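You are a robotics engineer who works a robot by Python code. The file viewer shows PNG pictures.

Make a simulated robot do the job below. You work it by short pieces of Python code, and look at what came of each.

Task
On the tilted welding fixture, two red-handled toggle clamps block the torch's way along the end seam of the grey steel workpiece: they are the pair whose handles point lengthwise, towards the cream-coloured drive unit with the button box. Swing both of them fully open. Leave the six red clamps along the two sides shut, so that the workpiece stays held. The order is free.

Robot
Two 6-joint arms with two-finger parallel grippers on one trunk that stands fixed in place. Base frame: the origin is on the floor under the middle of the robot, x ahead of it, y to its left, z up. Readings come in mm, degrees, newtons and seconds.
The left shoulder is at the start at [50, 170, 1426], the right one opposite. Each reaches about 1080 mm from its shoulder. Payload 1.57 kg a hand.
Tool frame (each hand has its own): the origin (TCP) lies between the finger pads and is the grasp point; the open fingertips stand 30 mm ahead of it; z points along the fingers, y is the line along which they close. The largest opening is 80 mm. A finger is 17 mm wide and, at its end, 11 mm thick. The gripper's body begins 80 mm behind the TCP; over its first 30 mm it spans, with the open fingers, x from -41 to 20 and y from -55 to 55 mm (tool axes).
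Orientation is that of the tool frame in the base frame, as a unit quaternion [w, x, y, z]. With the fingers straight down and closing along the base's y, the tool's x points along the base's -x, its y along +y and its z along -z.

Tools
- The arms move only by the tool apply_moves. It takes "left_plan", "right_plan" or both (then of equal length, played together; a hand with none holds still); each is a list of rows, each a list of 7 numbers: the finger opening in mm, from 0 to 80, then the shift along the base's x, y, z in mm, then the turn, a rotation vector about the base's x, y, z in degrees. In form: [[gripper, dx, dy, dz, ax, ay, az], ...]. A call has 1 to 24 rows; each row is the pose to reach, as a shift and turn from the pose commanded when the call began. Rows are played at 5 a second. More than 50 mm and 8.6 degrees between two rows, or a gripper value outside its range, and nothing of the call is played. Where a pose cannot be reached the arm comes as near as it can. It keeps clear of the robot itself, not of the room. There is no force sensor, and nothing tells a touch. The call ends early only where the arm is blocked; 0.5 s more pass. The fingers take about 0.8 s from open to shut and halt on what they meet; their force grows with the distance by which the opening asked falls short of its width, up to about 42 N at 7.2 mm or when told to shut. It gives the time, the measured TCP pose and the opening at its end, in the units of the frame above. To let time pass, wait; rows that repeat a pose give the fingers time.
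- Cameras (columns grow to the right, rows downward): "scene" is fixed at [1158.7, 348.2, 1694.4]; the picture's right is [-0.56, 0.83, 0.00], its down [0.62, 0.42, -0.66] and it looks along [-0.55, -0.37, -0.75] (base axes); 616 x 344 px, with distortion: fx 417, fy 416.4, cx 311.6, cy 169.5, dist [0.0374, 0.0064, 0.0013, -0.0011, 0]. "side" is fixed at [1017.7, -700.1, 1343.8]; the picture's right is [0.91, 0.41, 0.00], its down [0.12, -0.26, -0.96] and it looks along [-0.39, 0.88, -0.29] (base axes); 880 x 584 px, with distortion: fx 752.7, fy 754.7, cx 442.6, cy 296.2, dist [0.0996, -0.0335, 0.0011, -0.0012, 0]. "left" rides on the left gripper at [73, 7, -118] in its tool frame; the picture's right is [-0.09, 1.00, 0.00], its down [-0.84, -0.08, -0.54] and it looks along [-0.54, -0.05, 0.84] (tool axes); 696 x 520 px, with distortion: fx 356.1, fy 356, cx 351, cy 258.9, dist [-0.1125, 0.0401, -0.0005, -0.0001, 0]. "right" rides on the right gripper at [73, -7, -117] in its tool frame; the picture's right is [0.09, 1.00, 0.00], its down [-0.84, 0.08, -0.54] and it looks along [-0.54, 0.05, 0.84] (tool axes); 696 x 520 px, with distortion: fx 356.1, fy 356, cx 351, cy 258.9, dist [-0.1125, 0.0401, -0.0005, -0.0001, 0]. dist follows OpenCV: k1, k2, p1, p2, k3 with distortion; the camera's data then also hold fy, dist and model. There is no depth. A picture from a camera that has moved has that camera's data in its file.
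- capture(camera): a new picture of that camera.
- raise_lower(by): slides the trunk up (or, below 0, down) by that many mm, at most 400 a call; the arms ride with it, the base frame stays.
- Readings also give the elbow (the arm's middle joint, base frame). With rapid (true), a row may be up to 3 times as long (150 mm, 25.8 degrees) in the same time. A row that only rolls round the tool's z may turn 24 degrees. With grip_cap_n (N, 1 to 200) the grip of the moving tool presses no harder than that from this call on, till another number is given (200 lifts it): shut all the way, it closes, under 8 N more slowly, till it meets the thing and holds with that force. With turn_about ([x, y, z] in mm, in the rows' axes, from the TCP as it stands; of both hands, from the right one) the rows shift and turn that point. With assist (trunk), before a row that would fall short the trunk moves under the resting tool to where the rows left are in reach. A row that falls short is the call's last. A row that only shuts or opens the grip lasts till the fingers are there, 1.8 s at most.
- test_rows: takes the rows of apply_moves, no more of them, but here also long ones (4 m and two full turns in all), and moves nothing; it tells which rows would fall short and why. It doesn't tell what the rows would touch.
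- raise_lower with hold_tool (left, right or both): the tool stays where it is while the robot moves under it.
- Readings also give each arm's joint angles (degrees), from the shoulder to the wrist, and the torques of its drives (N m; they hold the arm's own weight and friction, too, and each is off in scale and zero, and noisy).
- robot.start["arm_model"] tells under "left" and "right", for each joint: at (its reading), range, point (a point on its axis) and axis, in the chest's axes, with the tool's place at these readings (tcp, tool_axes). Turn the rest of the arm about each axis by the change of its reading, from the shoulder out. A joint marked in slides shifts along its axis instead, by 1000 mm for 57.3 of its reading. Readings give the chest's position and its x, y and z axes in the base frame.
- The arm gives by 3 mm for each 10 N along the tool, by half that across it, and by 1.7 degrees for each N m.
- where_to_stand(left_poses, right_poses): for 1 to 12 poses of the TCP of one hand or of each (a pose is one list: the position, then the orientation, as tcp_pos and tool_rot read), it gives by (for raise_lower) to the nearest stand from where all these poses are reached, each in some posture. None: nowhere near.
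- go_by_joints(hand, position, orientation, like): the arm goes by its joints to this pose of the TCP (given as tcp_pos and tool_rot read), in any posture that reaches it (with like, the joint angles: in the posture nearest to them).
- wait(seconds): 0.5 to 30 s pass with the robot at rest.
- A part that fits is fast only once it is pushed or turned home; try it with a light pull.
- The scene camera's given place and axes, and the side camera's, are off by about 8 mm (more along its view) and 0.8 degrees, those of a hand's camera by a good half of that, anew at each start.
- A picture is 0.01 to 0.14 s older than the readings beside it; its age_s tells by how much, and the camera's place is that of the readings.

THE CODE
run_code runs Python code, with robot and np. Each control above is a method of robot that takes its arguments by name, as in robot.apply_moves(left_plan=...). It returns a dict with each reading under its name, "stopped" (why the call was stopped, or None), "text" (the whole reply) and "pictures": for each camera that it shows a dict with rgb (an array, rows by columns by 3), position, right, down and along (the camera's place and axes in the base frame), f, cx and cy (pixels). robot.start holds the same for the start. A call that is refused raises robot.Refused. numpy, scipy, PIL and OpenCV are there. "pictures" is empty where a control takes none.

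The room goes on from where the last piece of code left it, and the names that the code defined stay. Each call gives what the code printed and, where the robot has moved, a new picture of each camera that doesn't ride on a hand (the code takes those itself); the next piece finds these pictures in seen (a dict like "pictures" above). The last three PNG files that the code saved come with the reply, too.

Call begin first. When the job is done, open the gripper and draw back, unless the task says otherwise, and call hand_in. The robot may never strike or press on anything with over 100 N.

Request:
begin()

```text
The code runs in /workdir/runs/start0.
time_s: 0.0
left_tcp_pos: [667.1, 265.4, 1205.1]
left_tool_rot: [0.0, 0.0, 1.0, 0.0]
left_finger_gap: 80.1
left_joint angles: [8.8, 0.0, 5.1, 7.7, 0.0, -90.0, -8.8]
left_joint torques: [-0.05, -0.01, -0.08, 0.27, -0.02, -0.03, -0.01]
left_elbow: [566.2, 248.3, 1424.8]
right_tcp_pos: [592.7, -302.4, 1203.9]
right_tool_rot: [0.0, 0.0, 1.0, -0.001]
right_finger_gap: 79.6
right_joint angles: [13.7, 0.0, 4.6, 4.5, 0.0, -90.0, -13.7]
right_joint torques: [0.06, 0.0, -0.03, -0.01, -0.01, -0.02, 0.0]
right_elbow: [494.2, -276.7, 1426.4]
trunk travel left (down, up): [-931.0, 39.0]
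chest position: [2.7, -1.4, 1427.0]
chest axes: [[1.0, 0.0002, -0.0013], [-0.0002, 1.0, 0.0001], [0.0013, -0.0001, 1.0]]
at 0 s; pictures: scene, side
```

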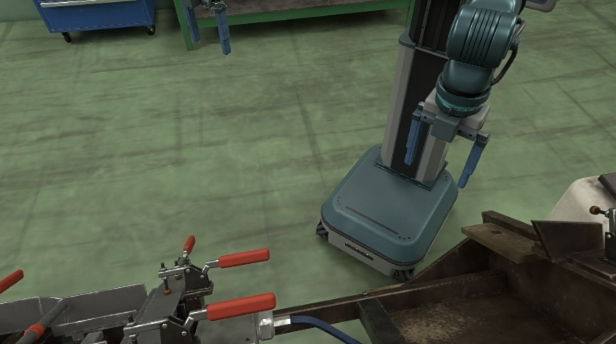

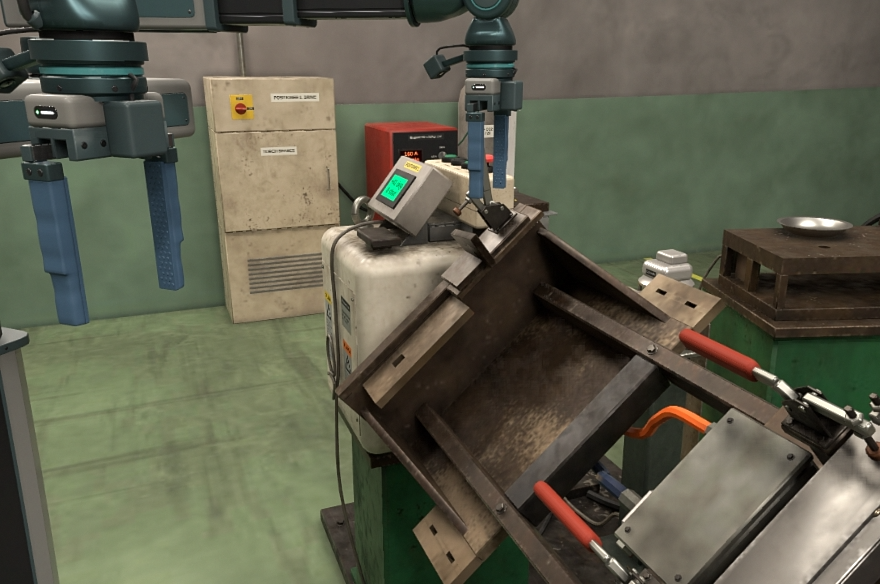

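```python
from PIL import Image
import json
print(robot.start.keys())
print(robot.start['arm_model'])
def save(p,name,s=1):
    im=Image.fromarray(p['rgb'])
    if s!=1: im=im.resize((int(im.width*s),int(im.height*s)),Image.LANCZOS)
    im.save(name)
for c in ['left','right']:
    r=robot.capture(camera=c)
    p=r['pictures'][c]
    print({k:v for k,v in p.items() if k!='rgb'})
    save(p,c+'.png',1.5)
print(r['text'])
```

```text
dict_keys(['stopped', 'text', 'time_s', 'left_tcp_pos', 'left_tool_rot', 'left_finger_gap', 'left_joint angles', 'left_joint torques', 'left_elbow', 'right_tcp_pos', 'right_tool_rot', 'right_finger_gap', 'right_joint angles', 'right_joint torques', 'right_elbow', 'trunk travel left (down, up)', 'chest position', 'chest axes', 'pictures', 'arm_model'])
{'left': {'at': [8.78, 0.0, 5.11, 7.66, 0.0, -89.96, -8.76], 'range': [[-107.0, 107.0], [0.0, 0.0], [0.0, 14.0], [0.0, 14.0], [-164.0, 164.0], [-115.0, 115.0], [-172.0, 172.0]], 'point': [[48.3, 170.1, -109.2], [48.1, 170.1, 0.8], [413.1, 226.4, 1.2], [564.9, 249.9, 1.4], [564.9, 249.9, 1.4], [663.7, 265.2, 1.6], [663.9, 265.2, -63.4]], 'axis': [[-0.0013, 0.0001, 1.0], [0.0, 0.0, 0.0], [0.9883, 0.1526, 0.0013], [0.9883, 0.1526, 0.0013], [-0.9883, -0.1526, -0.0013], [0.1526, -0.9883, 0.0002], [-0.002, -0.0001, 1.0]], 'slides': [False, False, True, True, False, False, False], 'tcp': [664.2, 265.2, -218.4], 'tool_axes': [[-1.0, -0.0003, -0.002], [-0.0003, 1.0, 0.0001], [0.002, 0.0001, -1.0]]}, 'right': {'at': [13.66, 0.01, 4.56, 4.46, 0.0, -89.99, -13.67], 'range': [[-107.0, 107.0], [0.0, 0.0], [0.0, 14.0], [0.0, 14.0], [-164.0, 164.0], [-115.0, 115.0], [-172.0, 172.0]], 'point': [[48.3, -169.9, -109.2], [48.1, -169.9, 0.8], [397.5, -254.8, 1.3], [492.5, -277.9, 1.4], [492.5, -277.9, 1.4], [589.7, -301.5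, 1.5], [589.8, -301.5, -63.5]], 'axis': [[0.0013, -0.0001, -1.0], [0.0, 0.0, 0.0], [0.9717, -0.2362, 0.0013], [0.9717, -0.2362, 0.0013], [0.9717, -0.2362, 0.0013], [-0.2361, -0.9717, -0.0003], [0.0015, -0.0001, -1.0]], 'slides': [False, False, True, True, False, False, False], 'tcp': [590.0, -301.6, -218.5], 'tool_axes': [[-1.0, -0.0002, -0.0015], [-0.0002, 1.0, -0.0001], [0.0015, -0.0001, -1.0]]}}
{'position': array([ 594.8,  271.8, 1322.1]), 'right': array([ 9.070e-02,  9.959e-01, -2.000e-04]), 'down': array([ 0.8372, -0.0762,  0.5414]), 'along': array([ 0.5392, -0.0493, -0.8408]), 'f': 356.1, 'cx': 351.0, 'cy': 258.9, 'fy': 356.0, 'dist': array([-1.125e-01,  4.010e-02, -5.000e-04, -1.000e-04,  0.000e+00]), 'model': 'radial', 'age_s': 0.129}
{'position': array([ 520.4, -310.4, 1320.7]), 'right': array([-9.330e-02,  9.956e-01,  5.000e-04]), 'down': array([0.8368, 0.0781, 0.5418]), 'along': array([ 0.5394,  0.0509, -0.8405]), 'f': 356.1, 'cx': 351.0, 'cy': 258.9, 'fy': 356.0, 'dist': array([-1.125e-01,  4.010e-02, -5.000e-04, -1.000e-04,  0.000e+00]), 'model': 'radial', 'age_s': 0.13}
taken
at 0 s; pictures: left.png, right.png
```

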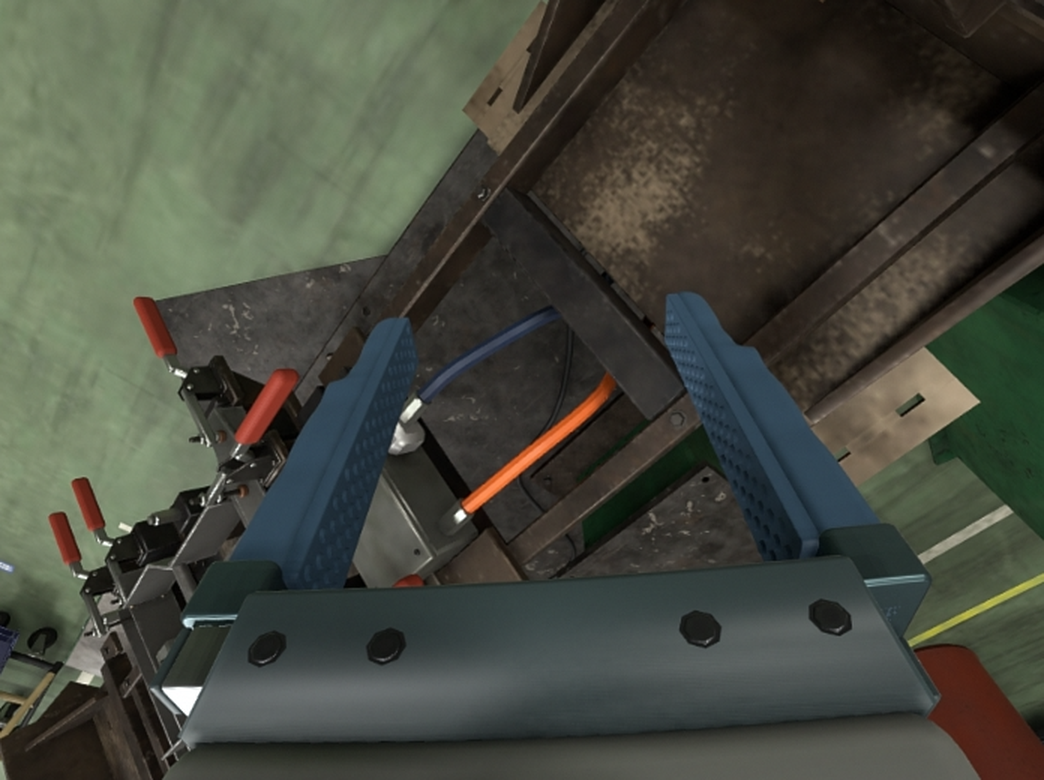

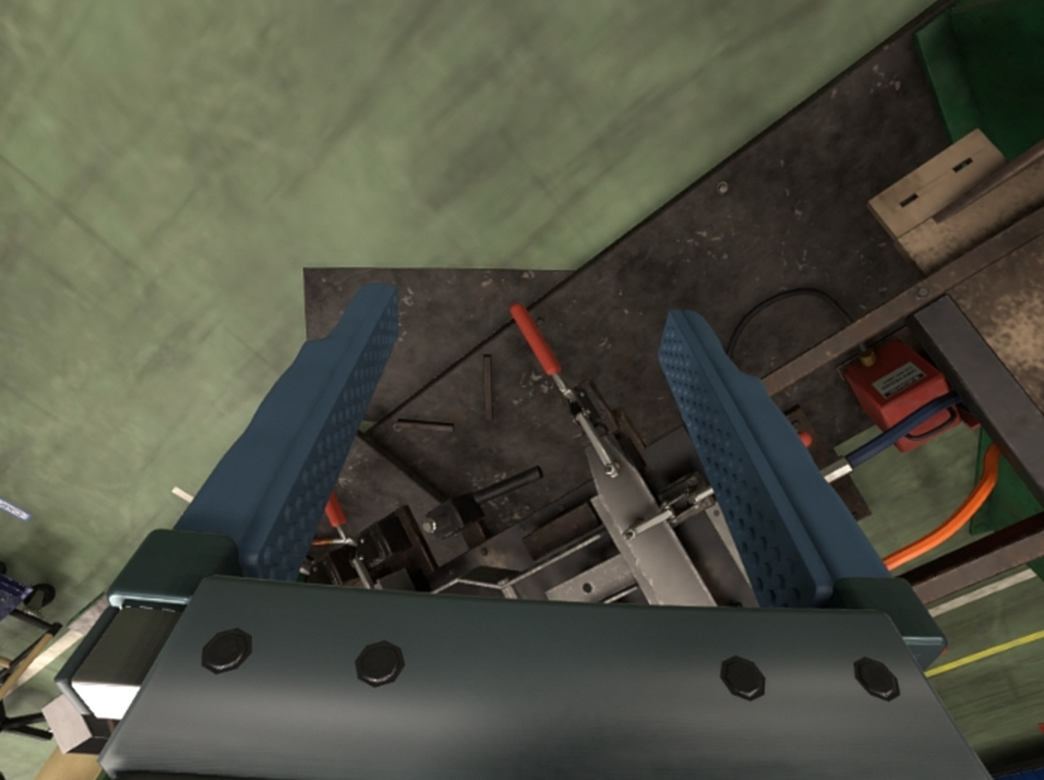

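```python
import cv2
from scipy.spatial.transform import Rotation as Rot
np.set_printoptions(precision=3,suppress=True,linewidth=150)
def K(p): return np.array([[p['f'],0,p['cx']],[0,p.get('fy',p['f']),p['cy']],[0,0,1.]])
def Rm(p): return np.array([p['right'],p['down'],p['along']],float)
def ray(p,uv):
    x=cv2.undistortPointsIter(np.array([[uv]],float),K(p),np.array(p['dist'],float),None,None,(3,100,1e-9))[0,0]
    d=Rm(p).T@np.array([x[0],x[1],1]); return np.array(p['position'],float),d/np.linalg.norm(d)
def proj(p,X):
    X=np.atleast_2d(X).astype(float)
    Xc=(X-p['position'])@Rm(p).T
    return cv2.projectPoints(Xc,np.zeros(3),np.zeros(3),K(p),np.array(p['dist'],float))[0][:,0]
def tri(obs):
    A=np.zeros((3,3));b=np.zeros(3)
    for p,uv in obs:
        o,d=ray(p,uv);M=np.eye(3)-np.outer(d,d);A+=M;b+=M@o
    X=np.linalg.solve(A,b)
    return X,[np.round(proj(p,X)[0]-uv,1) for p,uv in obs]
def crop(p,box,s,name,grid=20):
    from PIL import ImageDraw
    im=Image.fromarray(p['rgb']).crop(box); im=im.resize((int(im.width*s),int(im.height*s)),Image.BICUBIC)
    d=ImageDraw.Draw(im)
    if grid:
        for x in range((box[0]//grid+1)*grid,box[2],grid):
            X=(x-box[0]+.5)*s; d.line([(X,0),(X,8)],fill=(255,255,0)); d.text((X+2,8),str(x),fill=(255,255,0))
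        for y in range((box[1]//grid+1)*grid,box[3],grid):
            Y=(y-box[1]+.5)*s; d.line([(0,Y),(8,Y)],fill=(255,255,0)); d.text((10,Y-4),str(y),fill=(255,255,0))
    im.save(name)
S0=robot.start['pictures']
sc,sd=S0['scene'],S0['side']
L0=robot.capture(camera='left')['pictures']['left'];R0=robot.capture(camera='right')['pictures']['right']
print(tri([(sc,(268,254)),(sd,(538,486))]),tri([(sc,(220,262)),(sd,(594,544))]))
print(tri([(sc,(275,300)),(sd,(683,335))]),tri([(sc,(207,312)),(sd,(755,371))]))
crop(sc,(0,200,360,344),3.5,'a.png');crop(sd,(500,290,880,584),3,'b.png')
```

```text
(array([823.828,  12.542, 904.213]), [array([ 2.2, -3.8]), array([7.5, 4.5])]) (array([898.514, -59.398, 902.097]), [array([ 1.7, -2.3]), array([5.5, 3. ])])
(array([ 946.475,  138.455, 1056.34 ]), [array([ 2.9, -4.5]), array([7.2, 3. ])]) (array([1022.088,   62.998, 1055.997]), [array([ 3.3, -3.9]), array([7.8, 2.4])])
at 0 s; pictures: a.png, b.png
```

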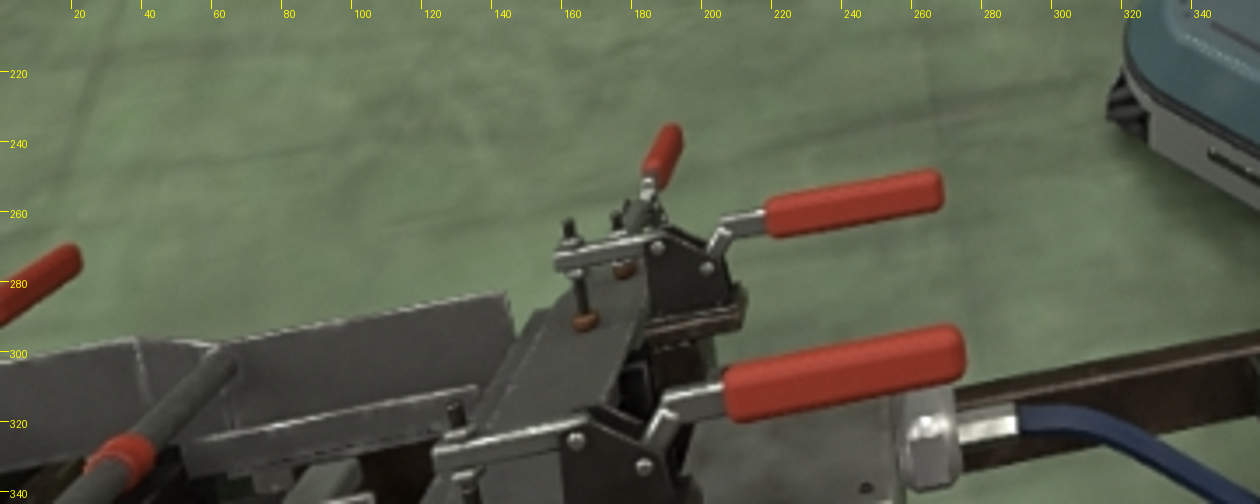

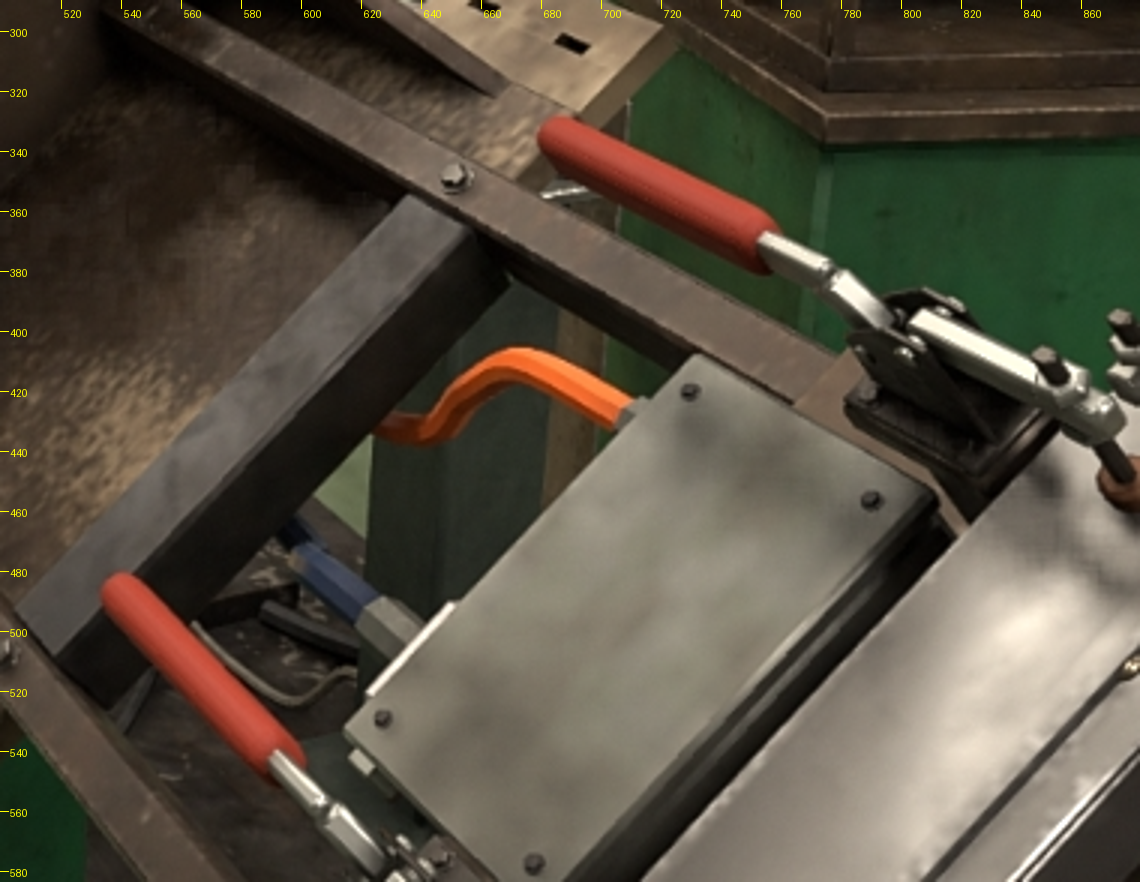

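```python
for rows in ([[80,0,0,-20,0,0,0]],[[80,0,0,-50,0,0,0]],[[80,0,0,-150,0,0,0]],[[80,0,0,30,0,0,0]],[[80,100,0,0,0,-30,0]]):
    r=robot.test_rows(right_plan=rows);print(rows,r['text'])
r=robot.test_rows(right_plan=[[80,0,0,-10*i,0,0,0] for i in range(1,20)]);print(r)
```

```text
[[80, 0, 0, -20, 0, 0, 0]] right hand would fall short: row 1 (row 1: the arm can't take that pose from this posture; short by 20.0 mm and 0.0 degrees; no clear posture reaches the last pose from here; with assist the robot looks for a place from which the rows are in reach)
[[80, 0, 0, -50, 0, 0, 0]] right hand would fall short: row 1 (row 1: the arm can't take that pose from this posture; short by 50.0 mm and 0.0 degrees; the last pose is in reach with the trunk moved by -50.0 mm; with assist the robot looks for a place from which the rows are in reach)
[[80, 0, 0, -150, 0, 0, 0]] right hand would fall short: row 1 (row 1: the arm can't take that pose from this posture; short by 150.0 mm and 0.0 degrees; the last pose is in reach with the trunk moved by -150.0 mm; with assist the robot looks for a place from which the rows are in reach)
[[80, 0, 0, 30, 0, 0, 0]] right hand would fall short: row 1 (row 1: the arm can't take that pose from this posture; short by 30.0 mm and 0.0 degrees; no clear posture reaches the last pose from here; it does with the tool turned by [-30.0, 0.0, 0.0] degrees about the base axes; with assist the robot looks for a place from which the rows are in reach)
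[[80, 100, 0, 0, 0, -30, 0]] right hand would fall short: row 1 (row 1: the arm can't take that pose from this posture; short by 75.0 mm and 23.0 degrees; no clear posture reaches the last pose from here; it does with the tool turned by [0.0, 30.0, 0.0] degrees about the base axes; with assist the robot looks for a place from which the rows are in reach)
{'stopped': None, 'text': "right hand would fall short: row 1, 2, 3, 4, 5, 6, 7, 8, 9, 10, 11, 12, 13, 14, 15, 16, 17, 18, 19 (row 1: the arm can't take that pose from this posture; short by 10.0 mm and 0.0 degrees; no clear posture reaches the last pose from here; with assist the robot looks for a place from which the rows are in reach)", 'right hand would fall short': "row 1, 2, 3, 4, 5, 6, 7, 8, 9, 10, 11, 12, 13, 14, 15, 16, 17, 18, 19 (row 1: the arm can't take that pose from this posture; short by 10.0 mm and 0.0 degrees; no clear posture reaches the last pose from here; with assist the robot looks for a place from which the rows are in reach)", 'pictures': {}}
at 0 s; pictures: scene, side
```

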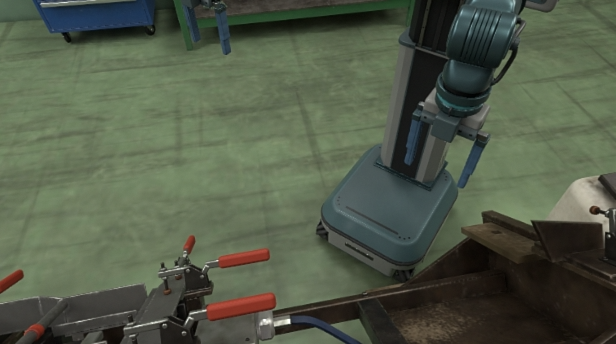

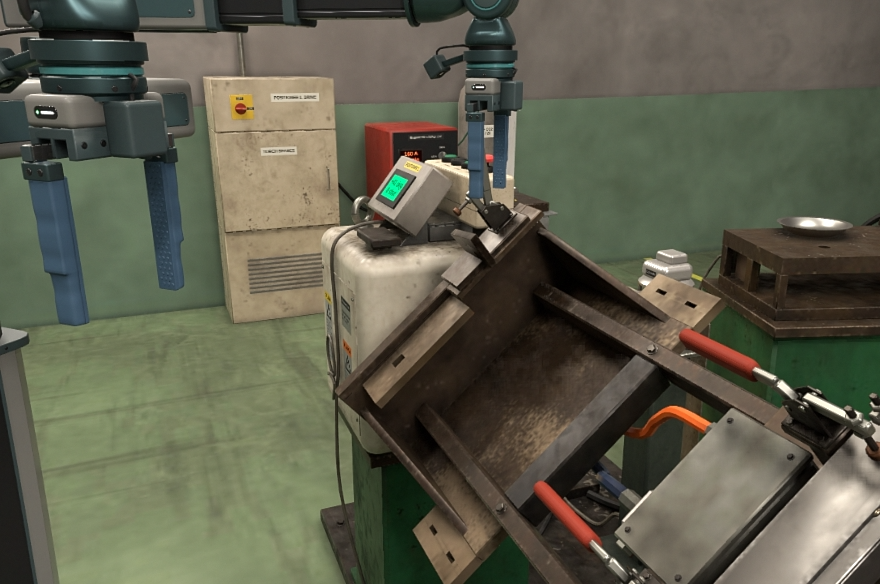

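```python
from scipy.optimize import least_squares
AM=robot.start['arm_model']
state=dict(robot.start)
def upd(r):
    for k,v in r.items():
        if k not in('pictures',): state[k]=v
    return r
def q2R(q): return Rot.from_quat([q[1],q[2],q[3],q[0]]).as_matrix()
def R2q(R):
    q=Rot.from_matrix(R).as_quat(); return [q[3],q[0],q[1],q[2]]
CH0=np.array(robot.start['chest position']); CA=np.array(robot.start['chest axes']).T
def fk(h,q,chest=None):
    m=AM[h]; R=np.eye(3);t=np.zeros(3)
    for i in range(7):
        a=np.array(m['axis'][i]);
        if np.linalg.norm(a)<.5: continue
        a=a/np.linalg.norm(a);p=np.array(m['point'][i]);d=q[i]-m['at'][i]
        if m['slides'][i]: Ri=np.eye(3);ti=a*d*1000/57.3
        else: Ri=Rot.from_rotvec(a*np.radians(d)).as_matrix();ti=p-Ri@p
        t=R@ti+t;R=R@Ri
    ch=np.array(state['chest position']) if chest is None else chest
    P=ch+CA@(R@np.array(m['tcp'])+t); Rt=CA@R@np.array(m['tool_axes']).T
    return P,Rot.from_matrix(Rt).as_matrix()
for h in('left','right'):
    print(fk(h,state[h+'_joint angles']),state[h+'_tcp_pos'])
def ik(h,P,R,q0=None):
    # returns joints, needed chest z
    q0=np.array(state[h+'_joint angles'] if q0 is None else q0,float)
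    def mk(x): return np.array([x[0],0,x[1]/2,x[1]/2,x[2],x[3],x[4]])
    def f(x):
        p,r=fk(h,mk(x),np.array([CH0[0],CH0[1],x[5]]))
        return np.r_[p-P,200*Rot.from_matrix(r@R.T).as_rotvec()]
    s=least_squares(f,[q0[0],q0[2]+q0[3],q0[4],q0[5],q0[6],state['chest position'][2]])
    return mk(s.x),s.x[5],np.linalg.norm(s.fun)
def okq(q): return abs(q[0])<106 and 0<=q[2]<=14 and abs(q[4])<163 and abs(q[5])<114 and abs(q[6])<171
CAM={'left':(np.array([73,7,-118.]),np.array([[-0.09,1,0],[-0.84,-0.08,-0.54],[-0.54,-0.05,0.84]])),
     'right':(np.array([73,-7,-117.]),np.array([[0.09,1,0],[-0.84,0.08,-0.54],[-0.54,0.05,0.84]]))}
def frame(z,xhint):
    z=np.array(z,float);z/=np.linalg.norm(z);x=np.array(xhint,float);x-=z*(x@z);x/=np.linalg.norm(x)
    return np.array([x,np.cross(z,x),z]).T
def lookpose(W,T,xhint,off=13):
    W=np.array(W,float);T=np.array(T,float);z=T-W
    for i in range(30):
        R=frame(z,xhint);C=W+R@np.array([73,0,103.]);d=(T-C)/np.linalg.norm(T-C)
        want=R@np.array([-np.sin(np.radians(off)),0,np.cos(np.radians(off))])
        z=R[:,2]+0.7*(d-want)
    return W+220*R[:,2],R
for h,W,T,xh in [('right',(800,-200,1428),(950,20,980),(-1,-1,0)),('right',(860,-330,1428),(950,20,980),(-.3,-1,0)),('left',(760,200,1428),(950,20,980),(-1,1,0)),('left',(900,200,1428),(990,60,1020),(-1,1,0))]:
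    P,R=lookpose(W,T,xh);print(h,P,R[:,2],ik(h,P,R))
```

```text
(array([ 666.895,  264.226, 1207.763]), array([[-1., -0.,  0.],
       [-0.,  1.,  0.],
       [-0.,  0., -1.]])) [667.1, 265.4, 1205.1]
(array([ 593.704, -303.56 , 1207.703]), array([[-1., -0.,  0.],
       [-0.,  1.,  0.],
       [-0.,  0., -1.]])) [592.7, -302.4, 1203.9]
right [ 856.826 -112.883 1234.14 ] [ 0.258  0.396 -0.881] (array([  2.202,   0.   ,  10.02 ,  10.02 ,  24.711, -75.94 , -48.737]), np.float64(1427.301907191202), np.float64(8.148018004021494e-13))
right [ 891.003 -206.625 1248.508] [ 0.141  0.561 -0.816] (array([ 11.108,   0.   ,  12.164,  12.164,  35.286, -88.263, -84.364]), np.float64(1427.2902205707733), np.float64(4.730475753975256e-12))
left [ 834.613  129.733 1233.332] [ 0.339 -0.319 -0.885] (array([  2.512,   0.   ,   8.877,   8.877,  20.685, -71.05 , -51.232]), np.float64(1427.2325229251867), np.float64(7.170238849098252e-13))
left [ 943.254  131.673 1223.402] [ 0.197 -0.311 -0.93 ] (array([  2.097,   0.   ,  12.884,  12.884,  18.86 , -79.337, -47.962]), np.float64(1427.2328354479914), np.float64(4.640141783265658e-13))
at 0 s; pictures: none, as the robot has not moved
```

```python
GR={'left':80,'right':80}
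def cur(h): return np.array(state[h+'_tcp_pos'],float),q2R(state[h+'_tool_rot'])
def rows_joint(h,q0,q1,g,mm=25,deg=5):
    P0,R0_=fk(h,q0)
    n=1
    while True:
        ps=[fk(h,q0+(q1-q0)*i/n) for i in range(n+1)]
        if all(np.linalg.norm(a[0]-b[0])<=mm and np.degrees(Rot.from_matrix(a[1]@b[1].T).magnitude())<=deg for a,b in zip(ps,ps[1:])): break
        n+=1
    return ps
def goq(h,q1,g=None,mm=25,deg=5):
    g=GR[h] if g is None else g; GR[h]=g
    q0=np.array(state[h+'_joint angles'],float);q1=np.array(q1,float)
    ps=rows_joint(h,q0,q1,g,mm,deg)
    i=0
    while i<len(ps)-1:
        b=ps[i];seg=ps[i+1:i+25]
        rows=[[g,*(p-b[0]),*np.degrees(Rot.from_matrix(R@b[1].T).as_rotvec())] for p,R in seg]
        r=upd(robot.apply_moves(**{h+'_plan':[[float(x) for x in w] for w in rows]}))
        if r['stopped']: print('STOPPED',r['text']);return r
        i+=len(seg)
    return r
def st(h):
    print(h,'tcp',state[h+'_tcp_pos'],'q',state[h+'_joint angles'],'gap',state[h+'_finger_gap'],'tq',state[h+'_joint torques'],'chest',state['chest position'],'t',state['time_s'])
V={}
def cap(c,name):
    p=robot.capture(camera=c)['pictures'][c];V[name]=p;return p
V['L0']=L0;V['R0']=R0
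P,R=lookpose((800,-200,1428),(950,20,980),(-1,-1,0));q,z,e=ik('right',P,R)
r=goq('right',q);print(r['text']);print(P,q)
crop(cap('right','R1'),(0,0,696,520),2,'a.png',50)
```

```text
time_s: 3.4
left_tcp_pos: [667.0, 265.2, 1205.4]
left_tool_rot: [-0.001, 0.0, 1.0, 0.0]
left_finger_gap: 80.1
left_joint angles: [8.8, 0.0, 5.1, 7.6, 0.0, -90.0, -8.7]
left_joint torques: [0.05, 0.0, -0.33, -0.14, 0.0, -0.02, 0.0]
left_elbow: [567.6, 250.2, 1427.1]
right_tcp_pos: [856.2, -110.7, 1230.8]
right_tool_rot: [0.197, -0.36, 0.901, 0.141]
right_finger_gap: 79.6
right_joint angles: [2.1, 0.0, 10.0, 10.0, 24.7, -76.2, -48.8]
right_joint torques: [0.39, -0.01, -0.14, -0.2, 0.48, 0.33, 0.02]
right_elbow: [698.3, -192.7, 1426.0]
right joints allow a turn about the tool's z of: [220.0, -120.0]
trunk travel left (down, up): [-931.0, 39.0]
chest position: [3.0, -1.2, 1427.5]
chest axes: [[1.0, 0.0, -0.0015], [0.0, 1.0, -0.0001], [0.0015, 0.0001, 1.0]]
[ 856.826 -112.883 1234.14 ] [  2.202   0.     10.02   10.02   24.711 -75.94  -48.737]
at 3 s; pictures: scene, side, a.png
```

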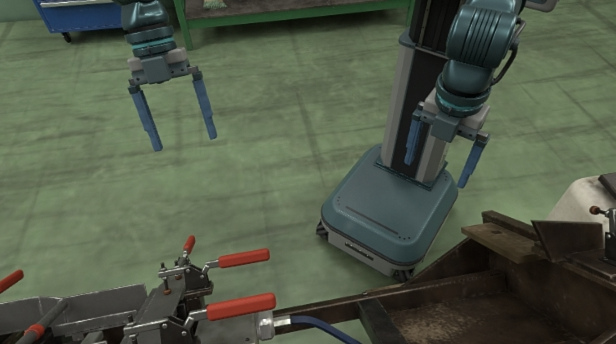

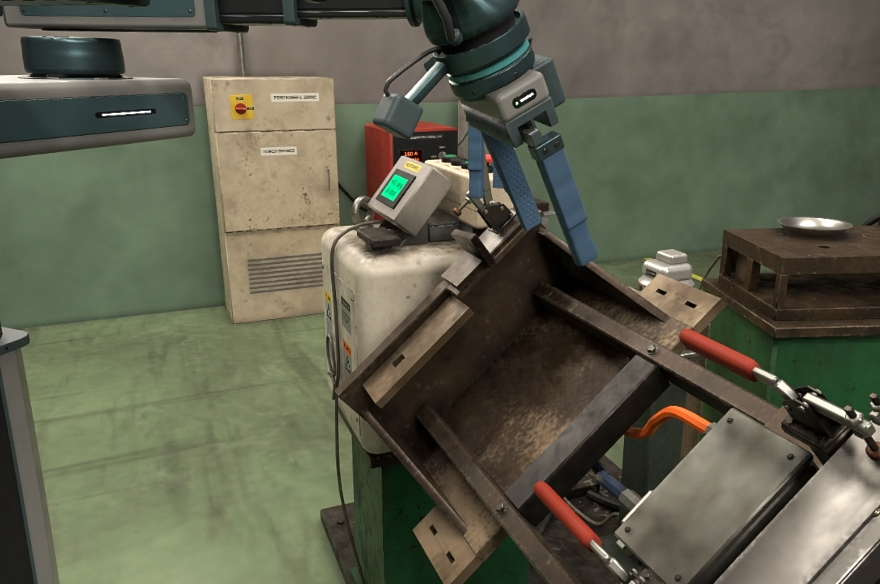

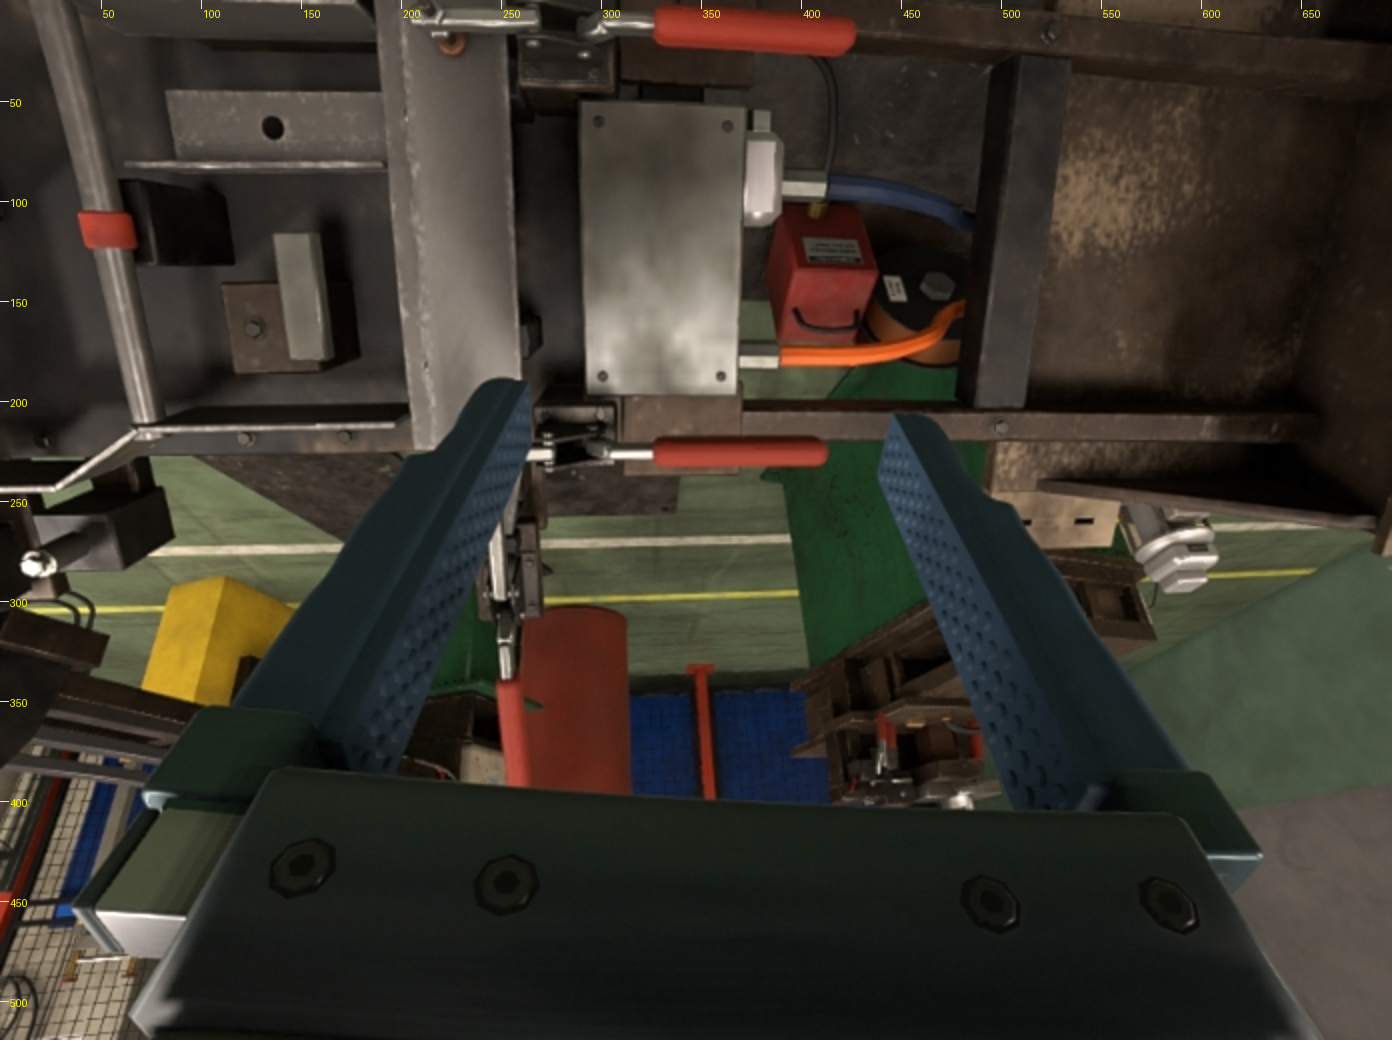

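```python
P,R=lookpose((920,-60,1428),(930,10,970),(-1,-1,0));q,z,e=ik('right',P,R);print(P,q,okq(q))
r=goq('right',q);st('right')
crop(cap('right','R2'),(0,0,696,520),2,'a.png',50)
P,R=lookpose((700,-330,1428),(900,-50,930),(-1,-1,0));q,z,e=ik('right',P,R);print(P,q,okq(q))
r=goq('right',q);st('right')
crop(cap('right','R3'),(0,0,696,520),2,'b.png',50)
P,R=lookpose((900,220,1428),(960,20,980),(1,1,0),off=10);q,z,e=ik('left',P,R,[0,0,10,10,0,-90,-130]);print(P,q,okq(q))
```

```text
[ 921.314  -30.132 1210.041] [ -7.291   0.     13.646  13.646   7.694 -88.673 -37.52 ] True
right tcp [919.6, -30.5, 1206.1] q [-7.3, 0.0, 13.5, 13.4, 7.3, -88.0, -37.2] gap 79.6 tq [0.57, 0.01, -0.1, -0.08, 0.18, 0.11, -0.02] chest [3.0, -0.2, 1426.3] t 4.9
[ 762.746 -236.863 1238.822] [ 13.747   0.      7.686   7.686  29.114 -79.834 -59.639] True
right tcp [767.7, -235.3, 1235.6] q [13.7, 0.0, 7.9, 7.8, 29.3, -80.1, -59.8] gap 79.6 tq [0.28, -0.01, 0.07, 0.14, 0.55, 0.23, -0.03] chest [1.8, 1.0, 1426.3] t 7.7
[ 925.372  129.842 1228.933] [   3.442    0.      12.912   12.912   24.696  -84.812 -141.965] True
at 8 s; pictures: scene, side, a.png, b.png
```

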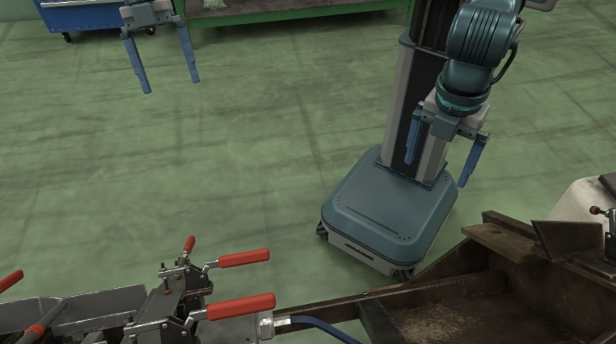

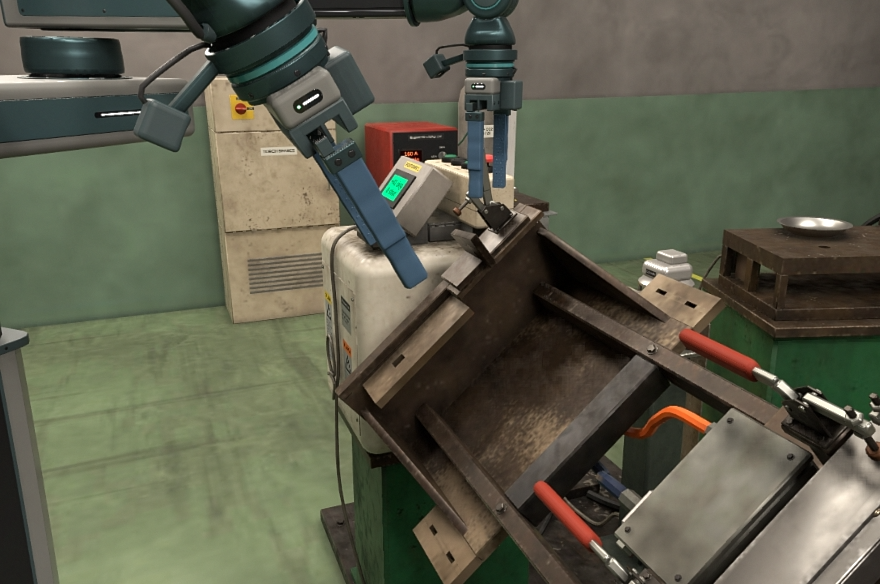

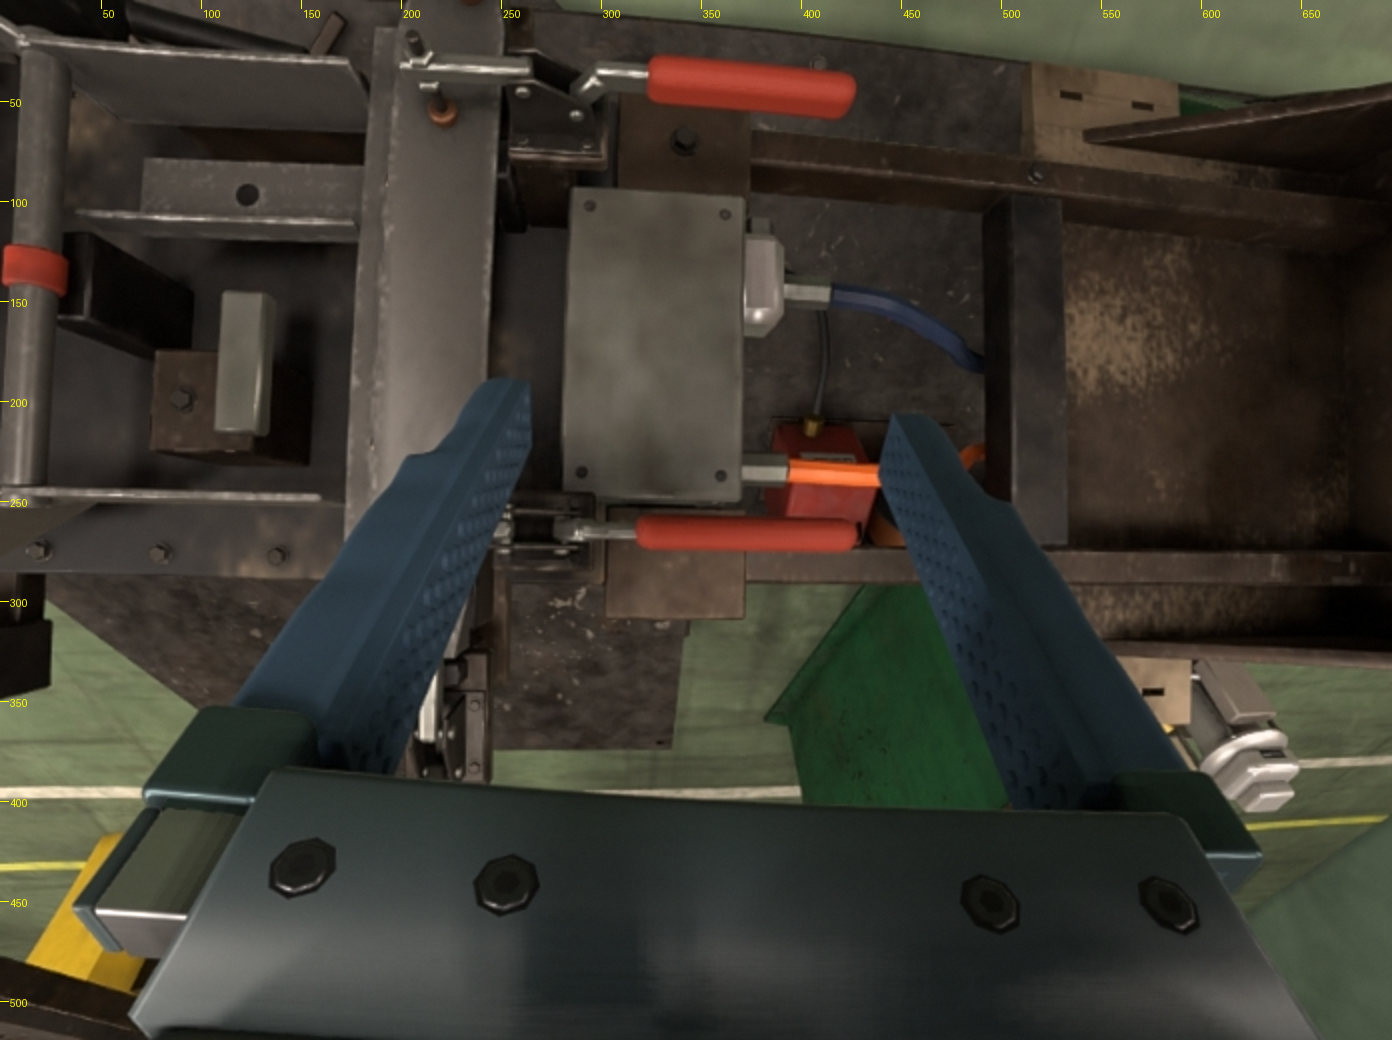

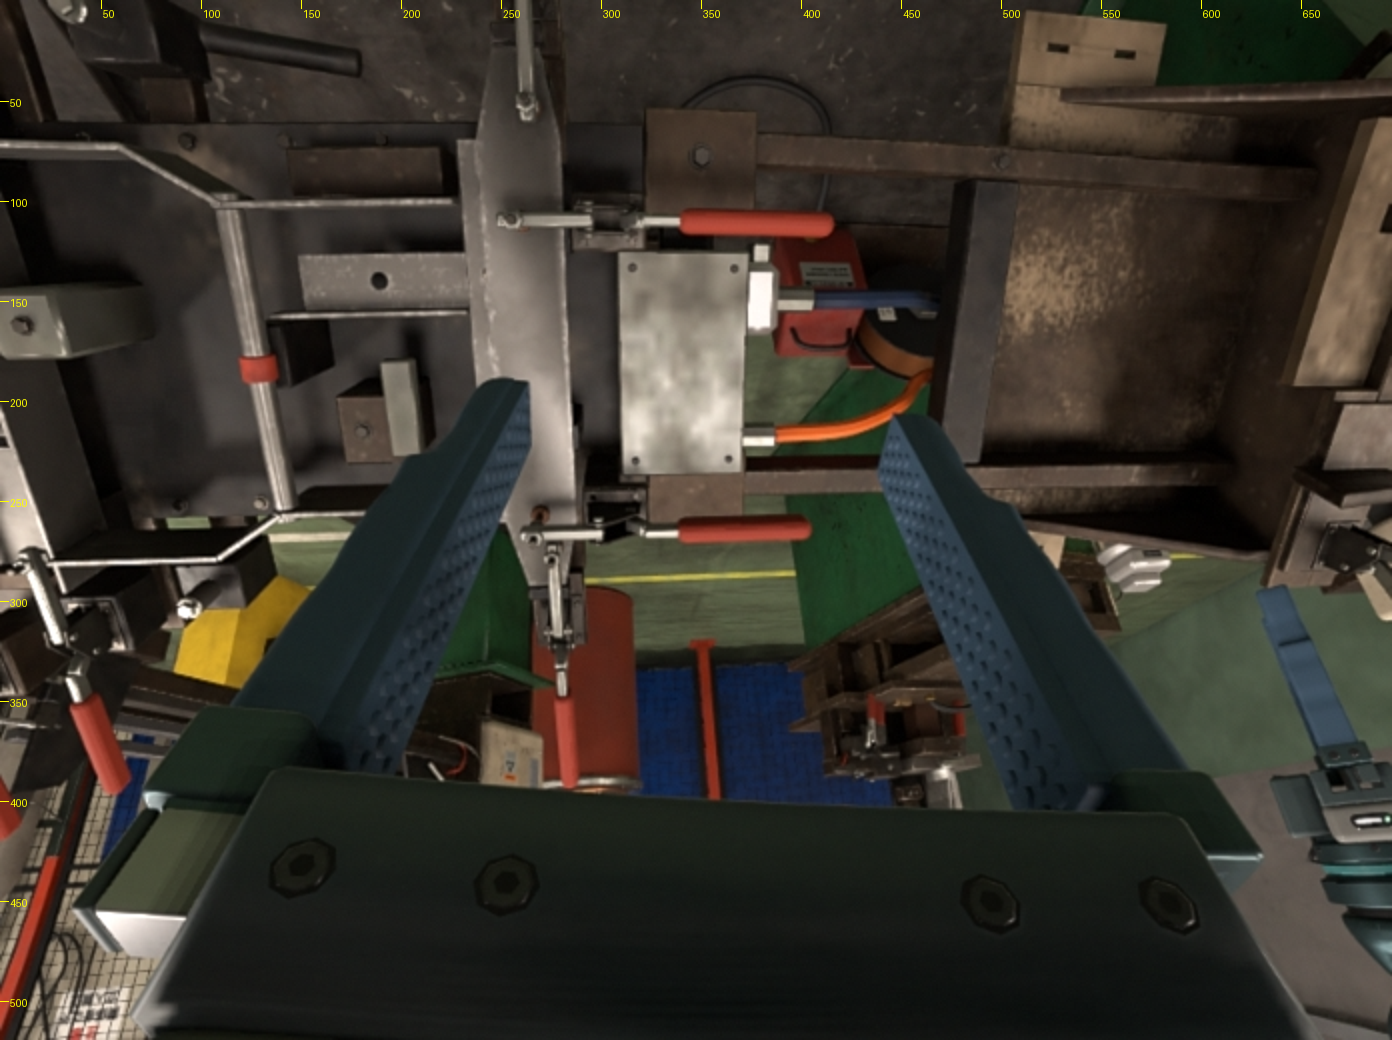

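```python
P,R=lookpose((900,220,1428),(960,20,980),(1,1,0),off=16);q,z,e=ik('left',P,R,[0,0,10,10,0,-90,-130]);print(P,q,okq(q))
r=goq('left',q);st('left')
crop(cap('left','L1'),(0,0,696,520),2,'a.png',50)
```

```text
[ 939.503  142.278 1226.013] [   3.442    0.      12.912   12.912   21.602  -80.912 -141.58 ] True
left tcp [939.8, 144.5, 1221.3] q [3.5, 0.0, 12.1, 13.6, 21.7, -80.7, -142.0] gap 80.1 tq [0.53, -0.01, -0.38, -0.17, 0.32, 0.26, 0.02] chest [1.9, -1.1, 1426.3] t 14.5
at 15 s; pictures: scene, side, a.png
```

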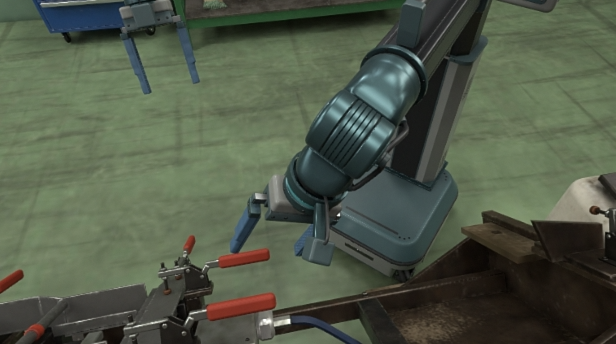

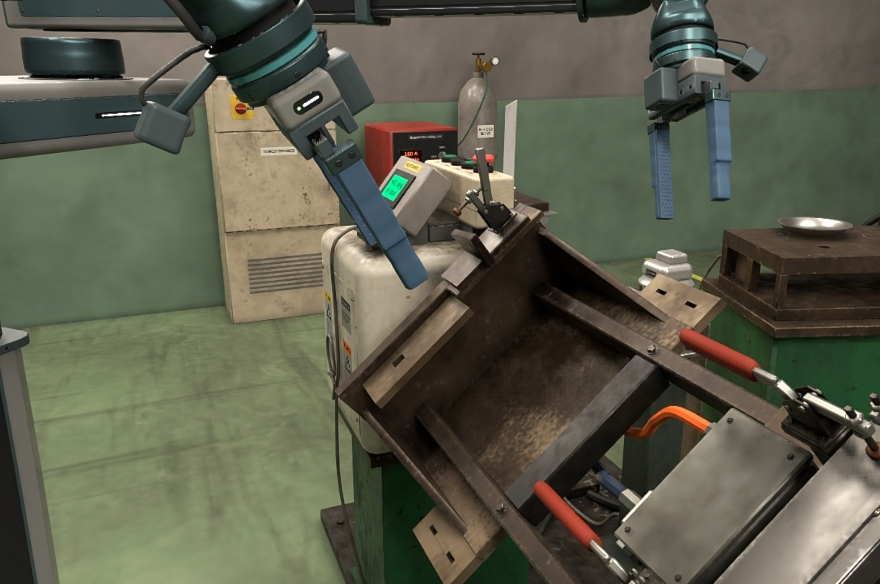

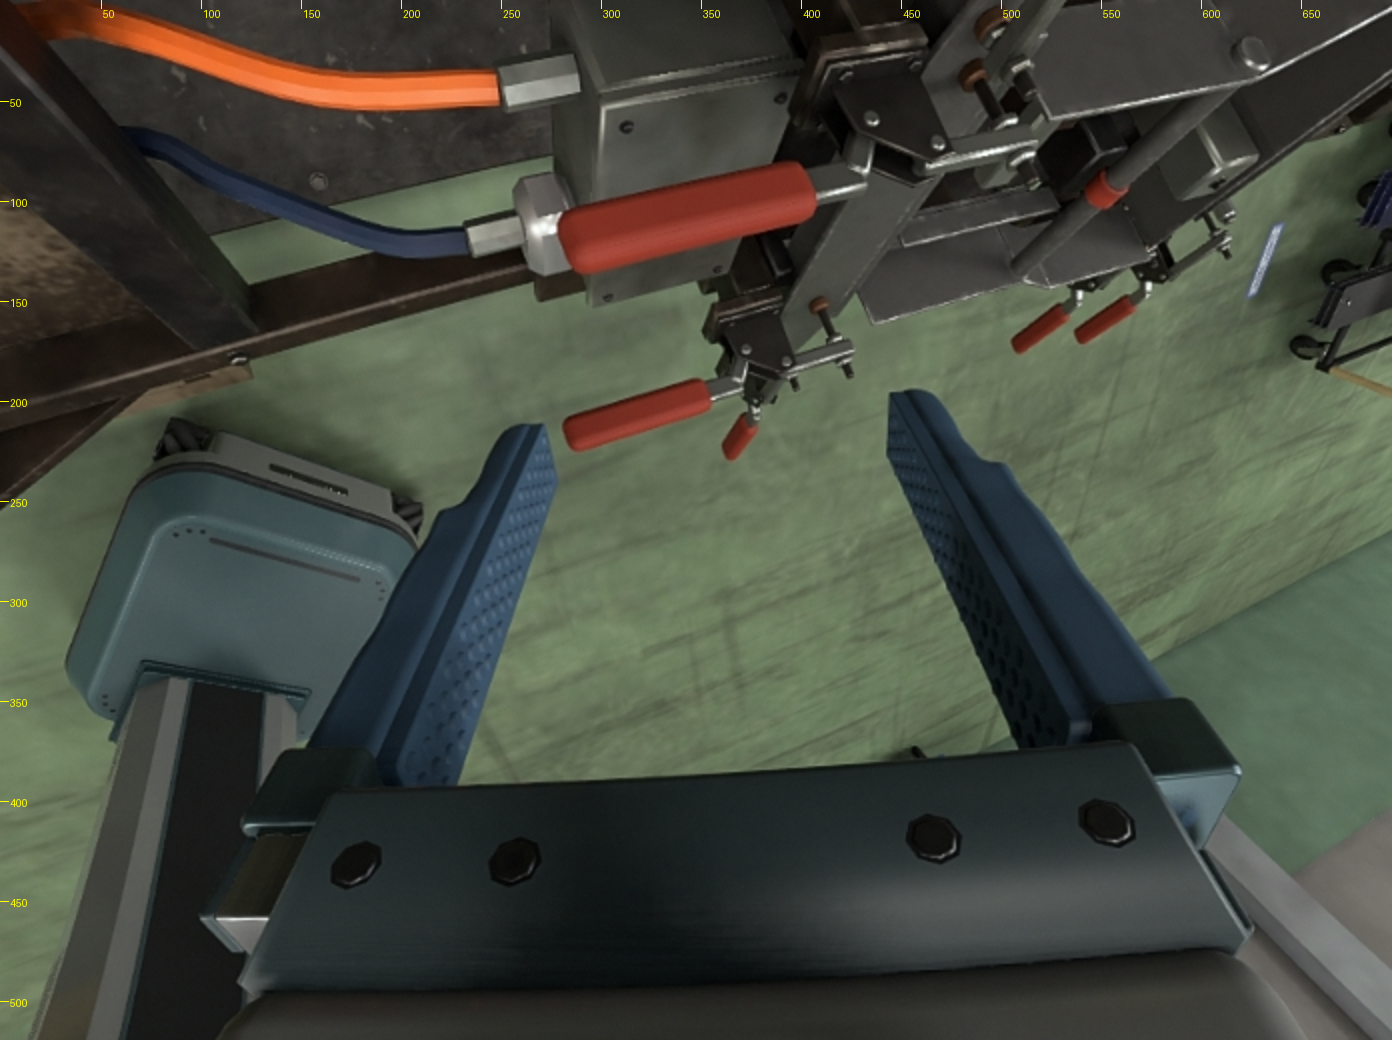

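```python
crop(V['L1'],(260,0,540,240),5,'a.png',10)
crop(V['R2'],(190,0,440,120),5,'b.png',10)
crop(V['R3'],(230,90,430,290),5,'c.png',10)
```

```text
at 15 s; pictures: a.png, b.png, c.png
```

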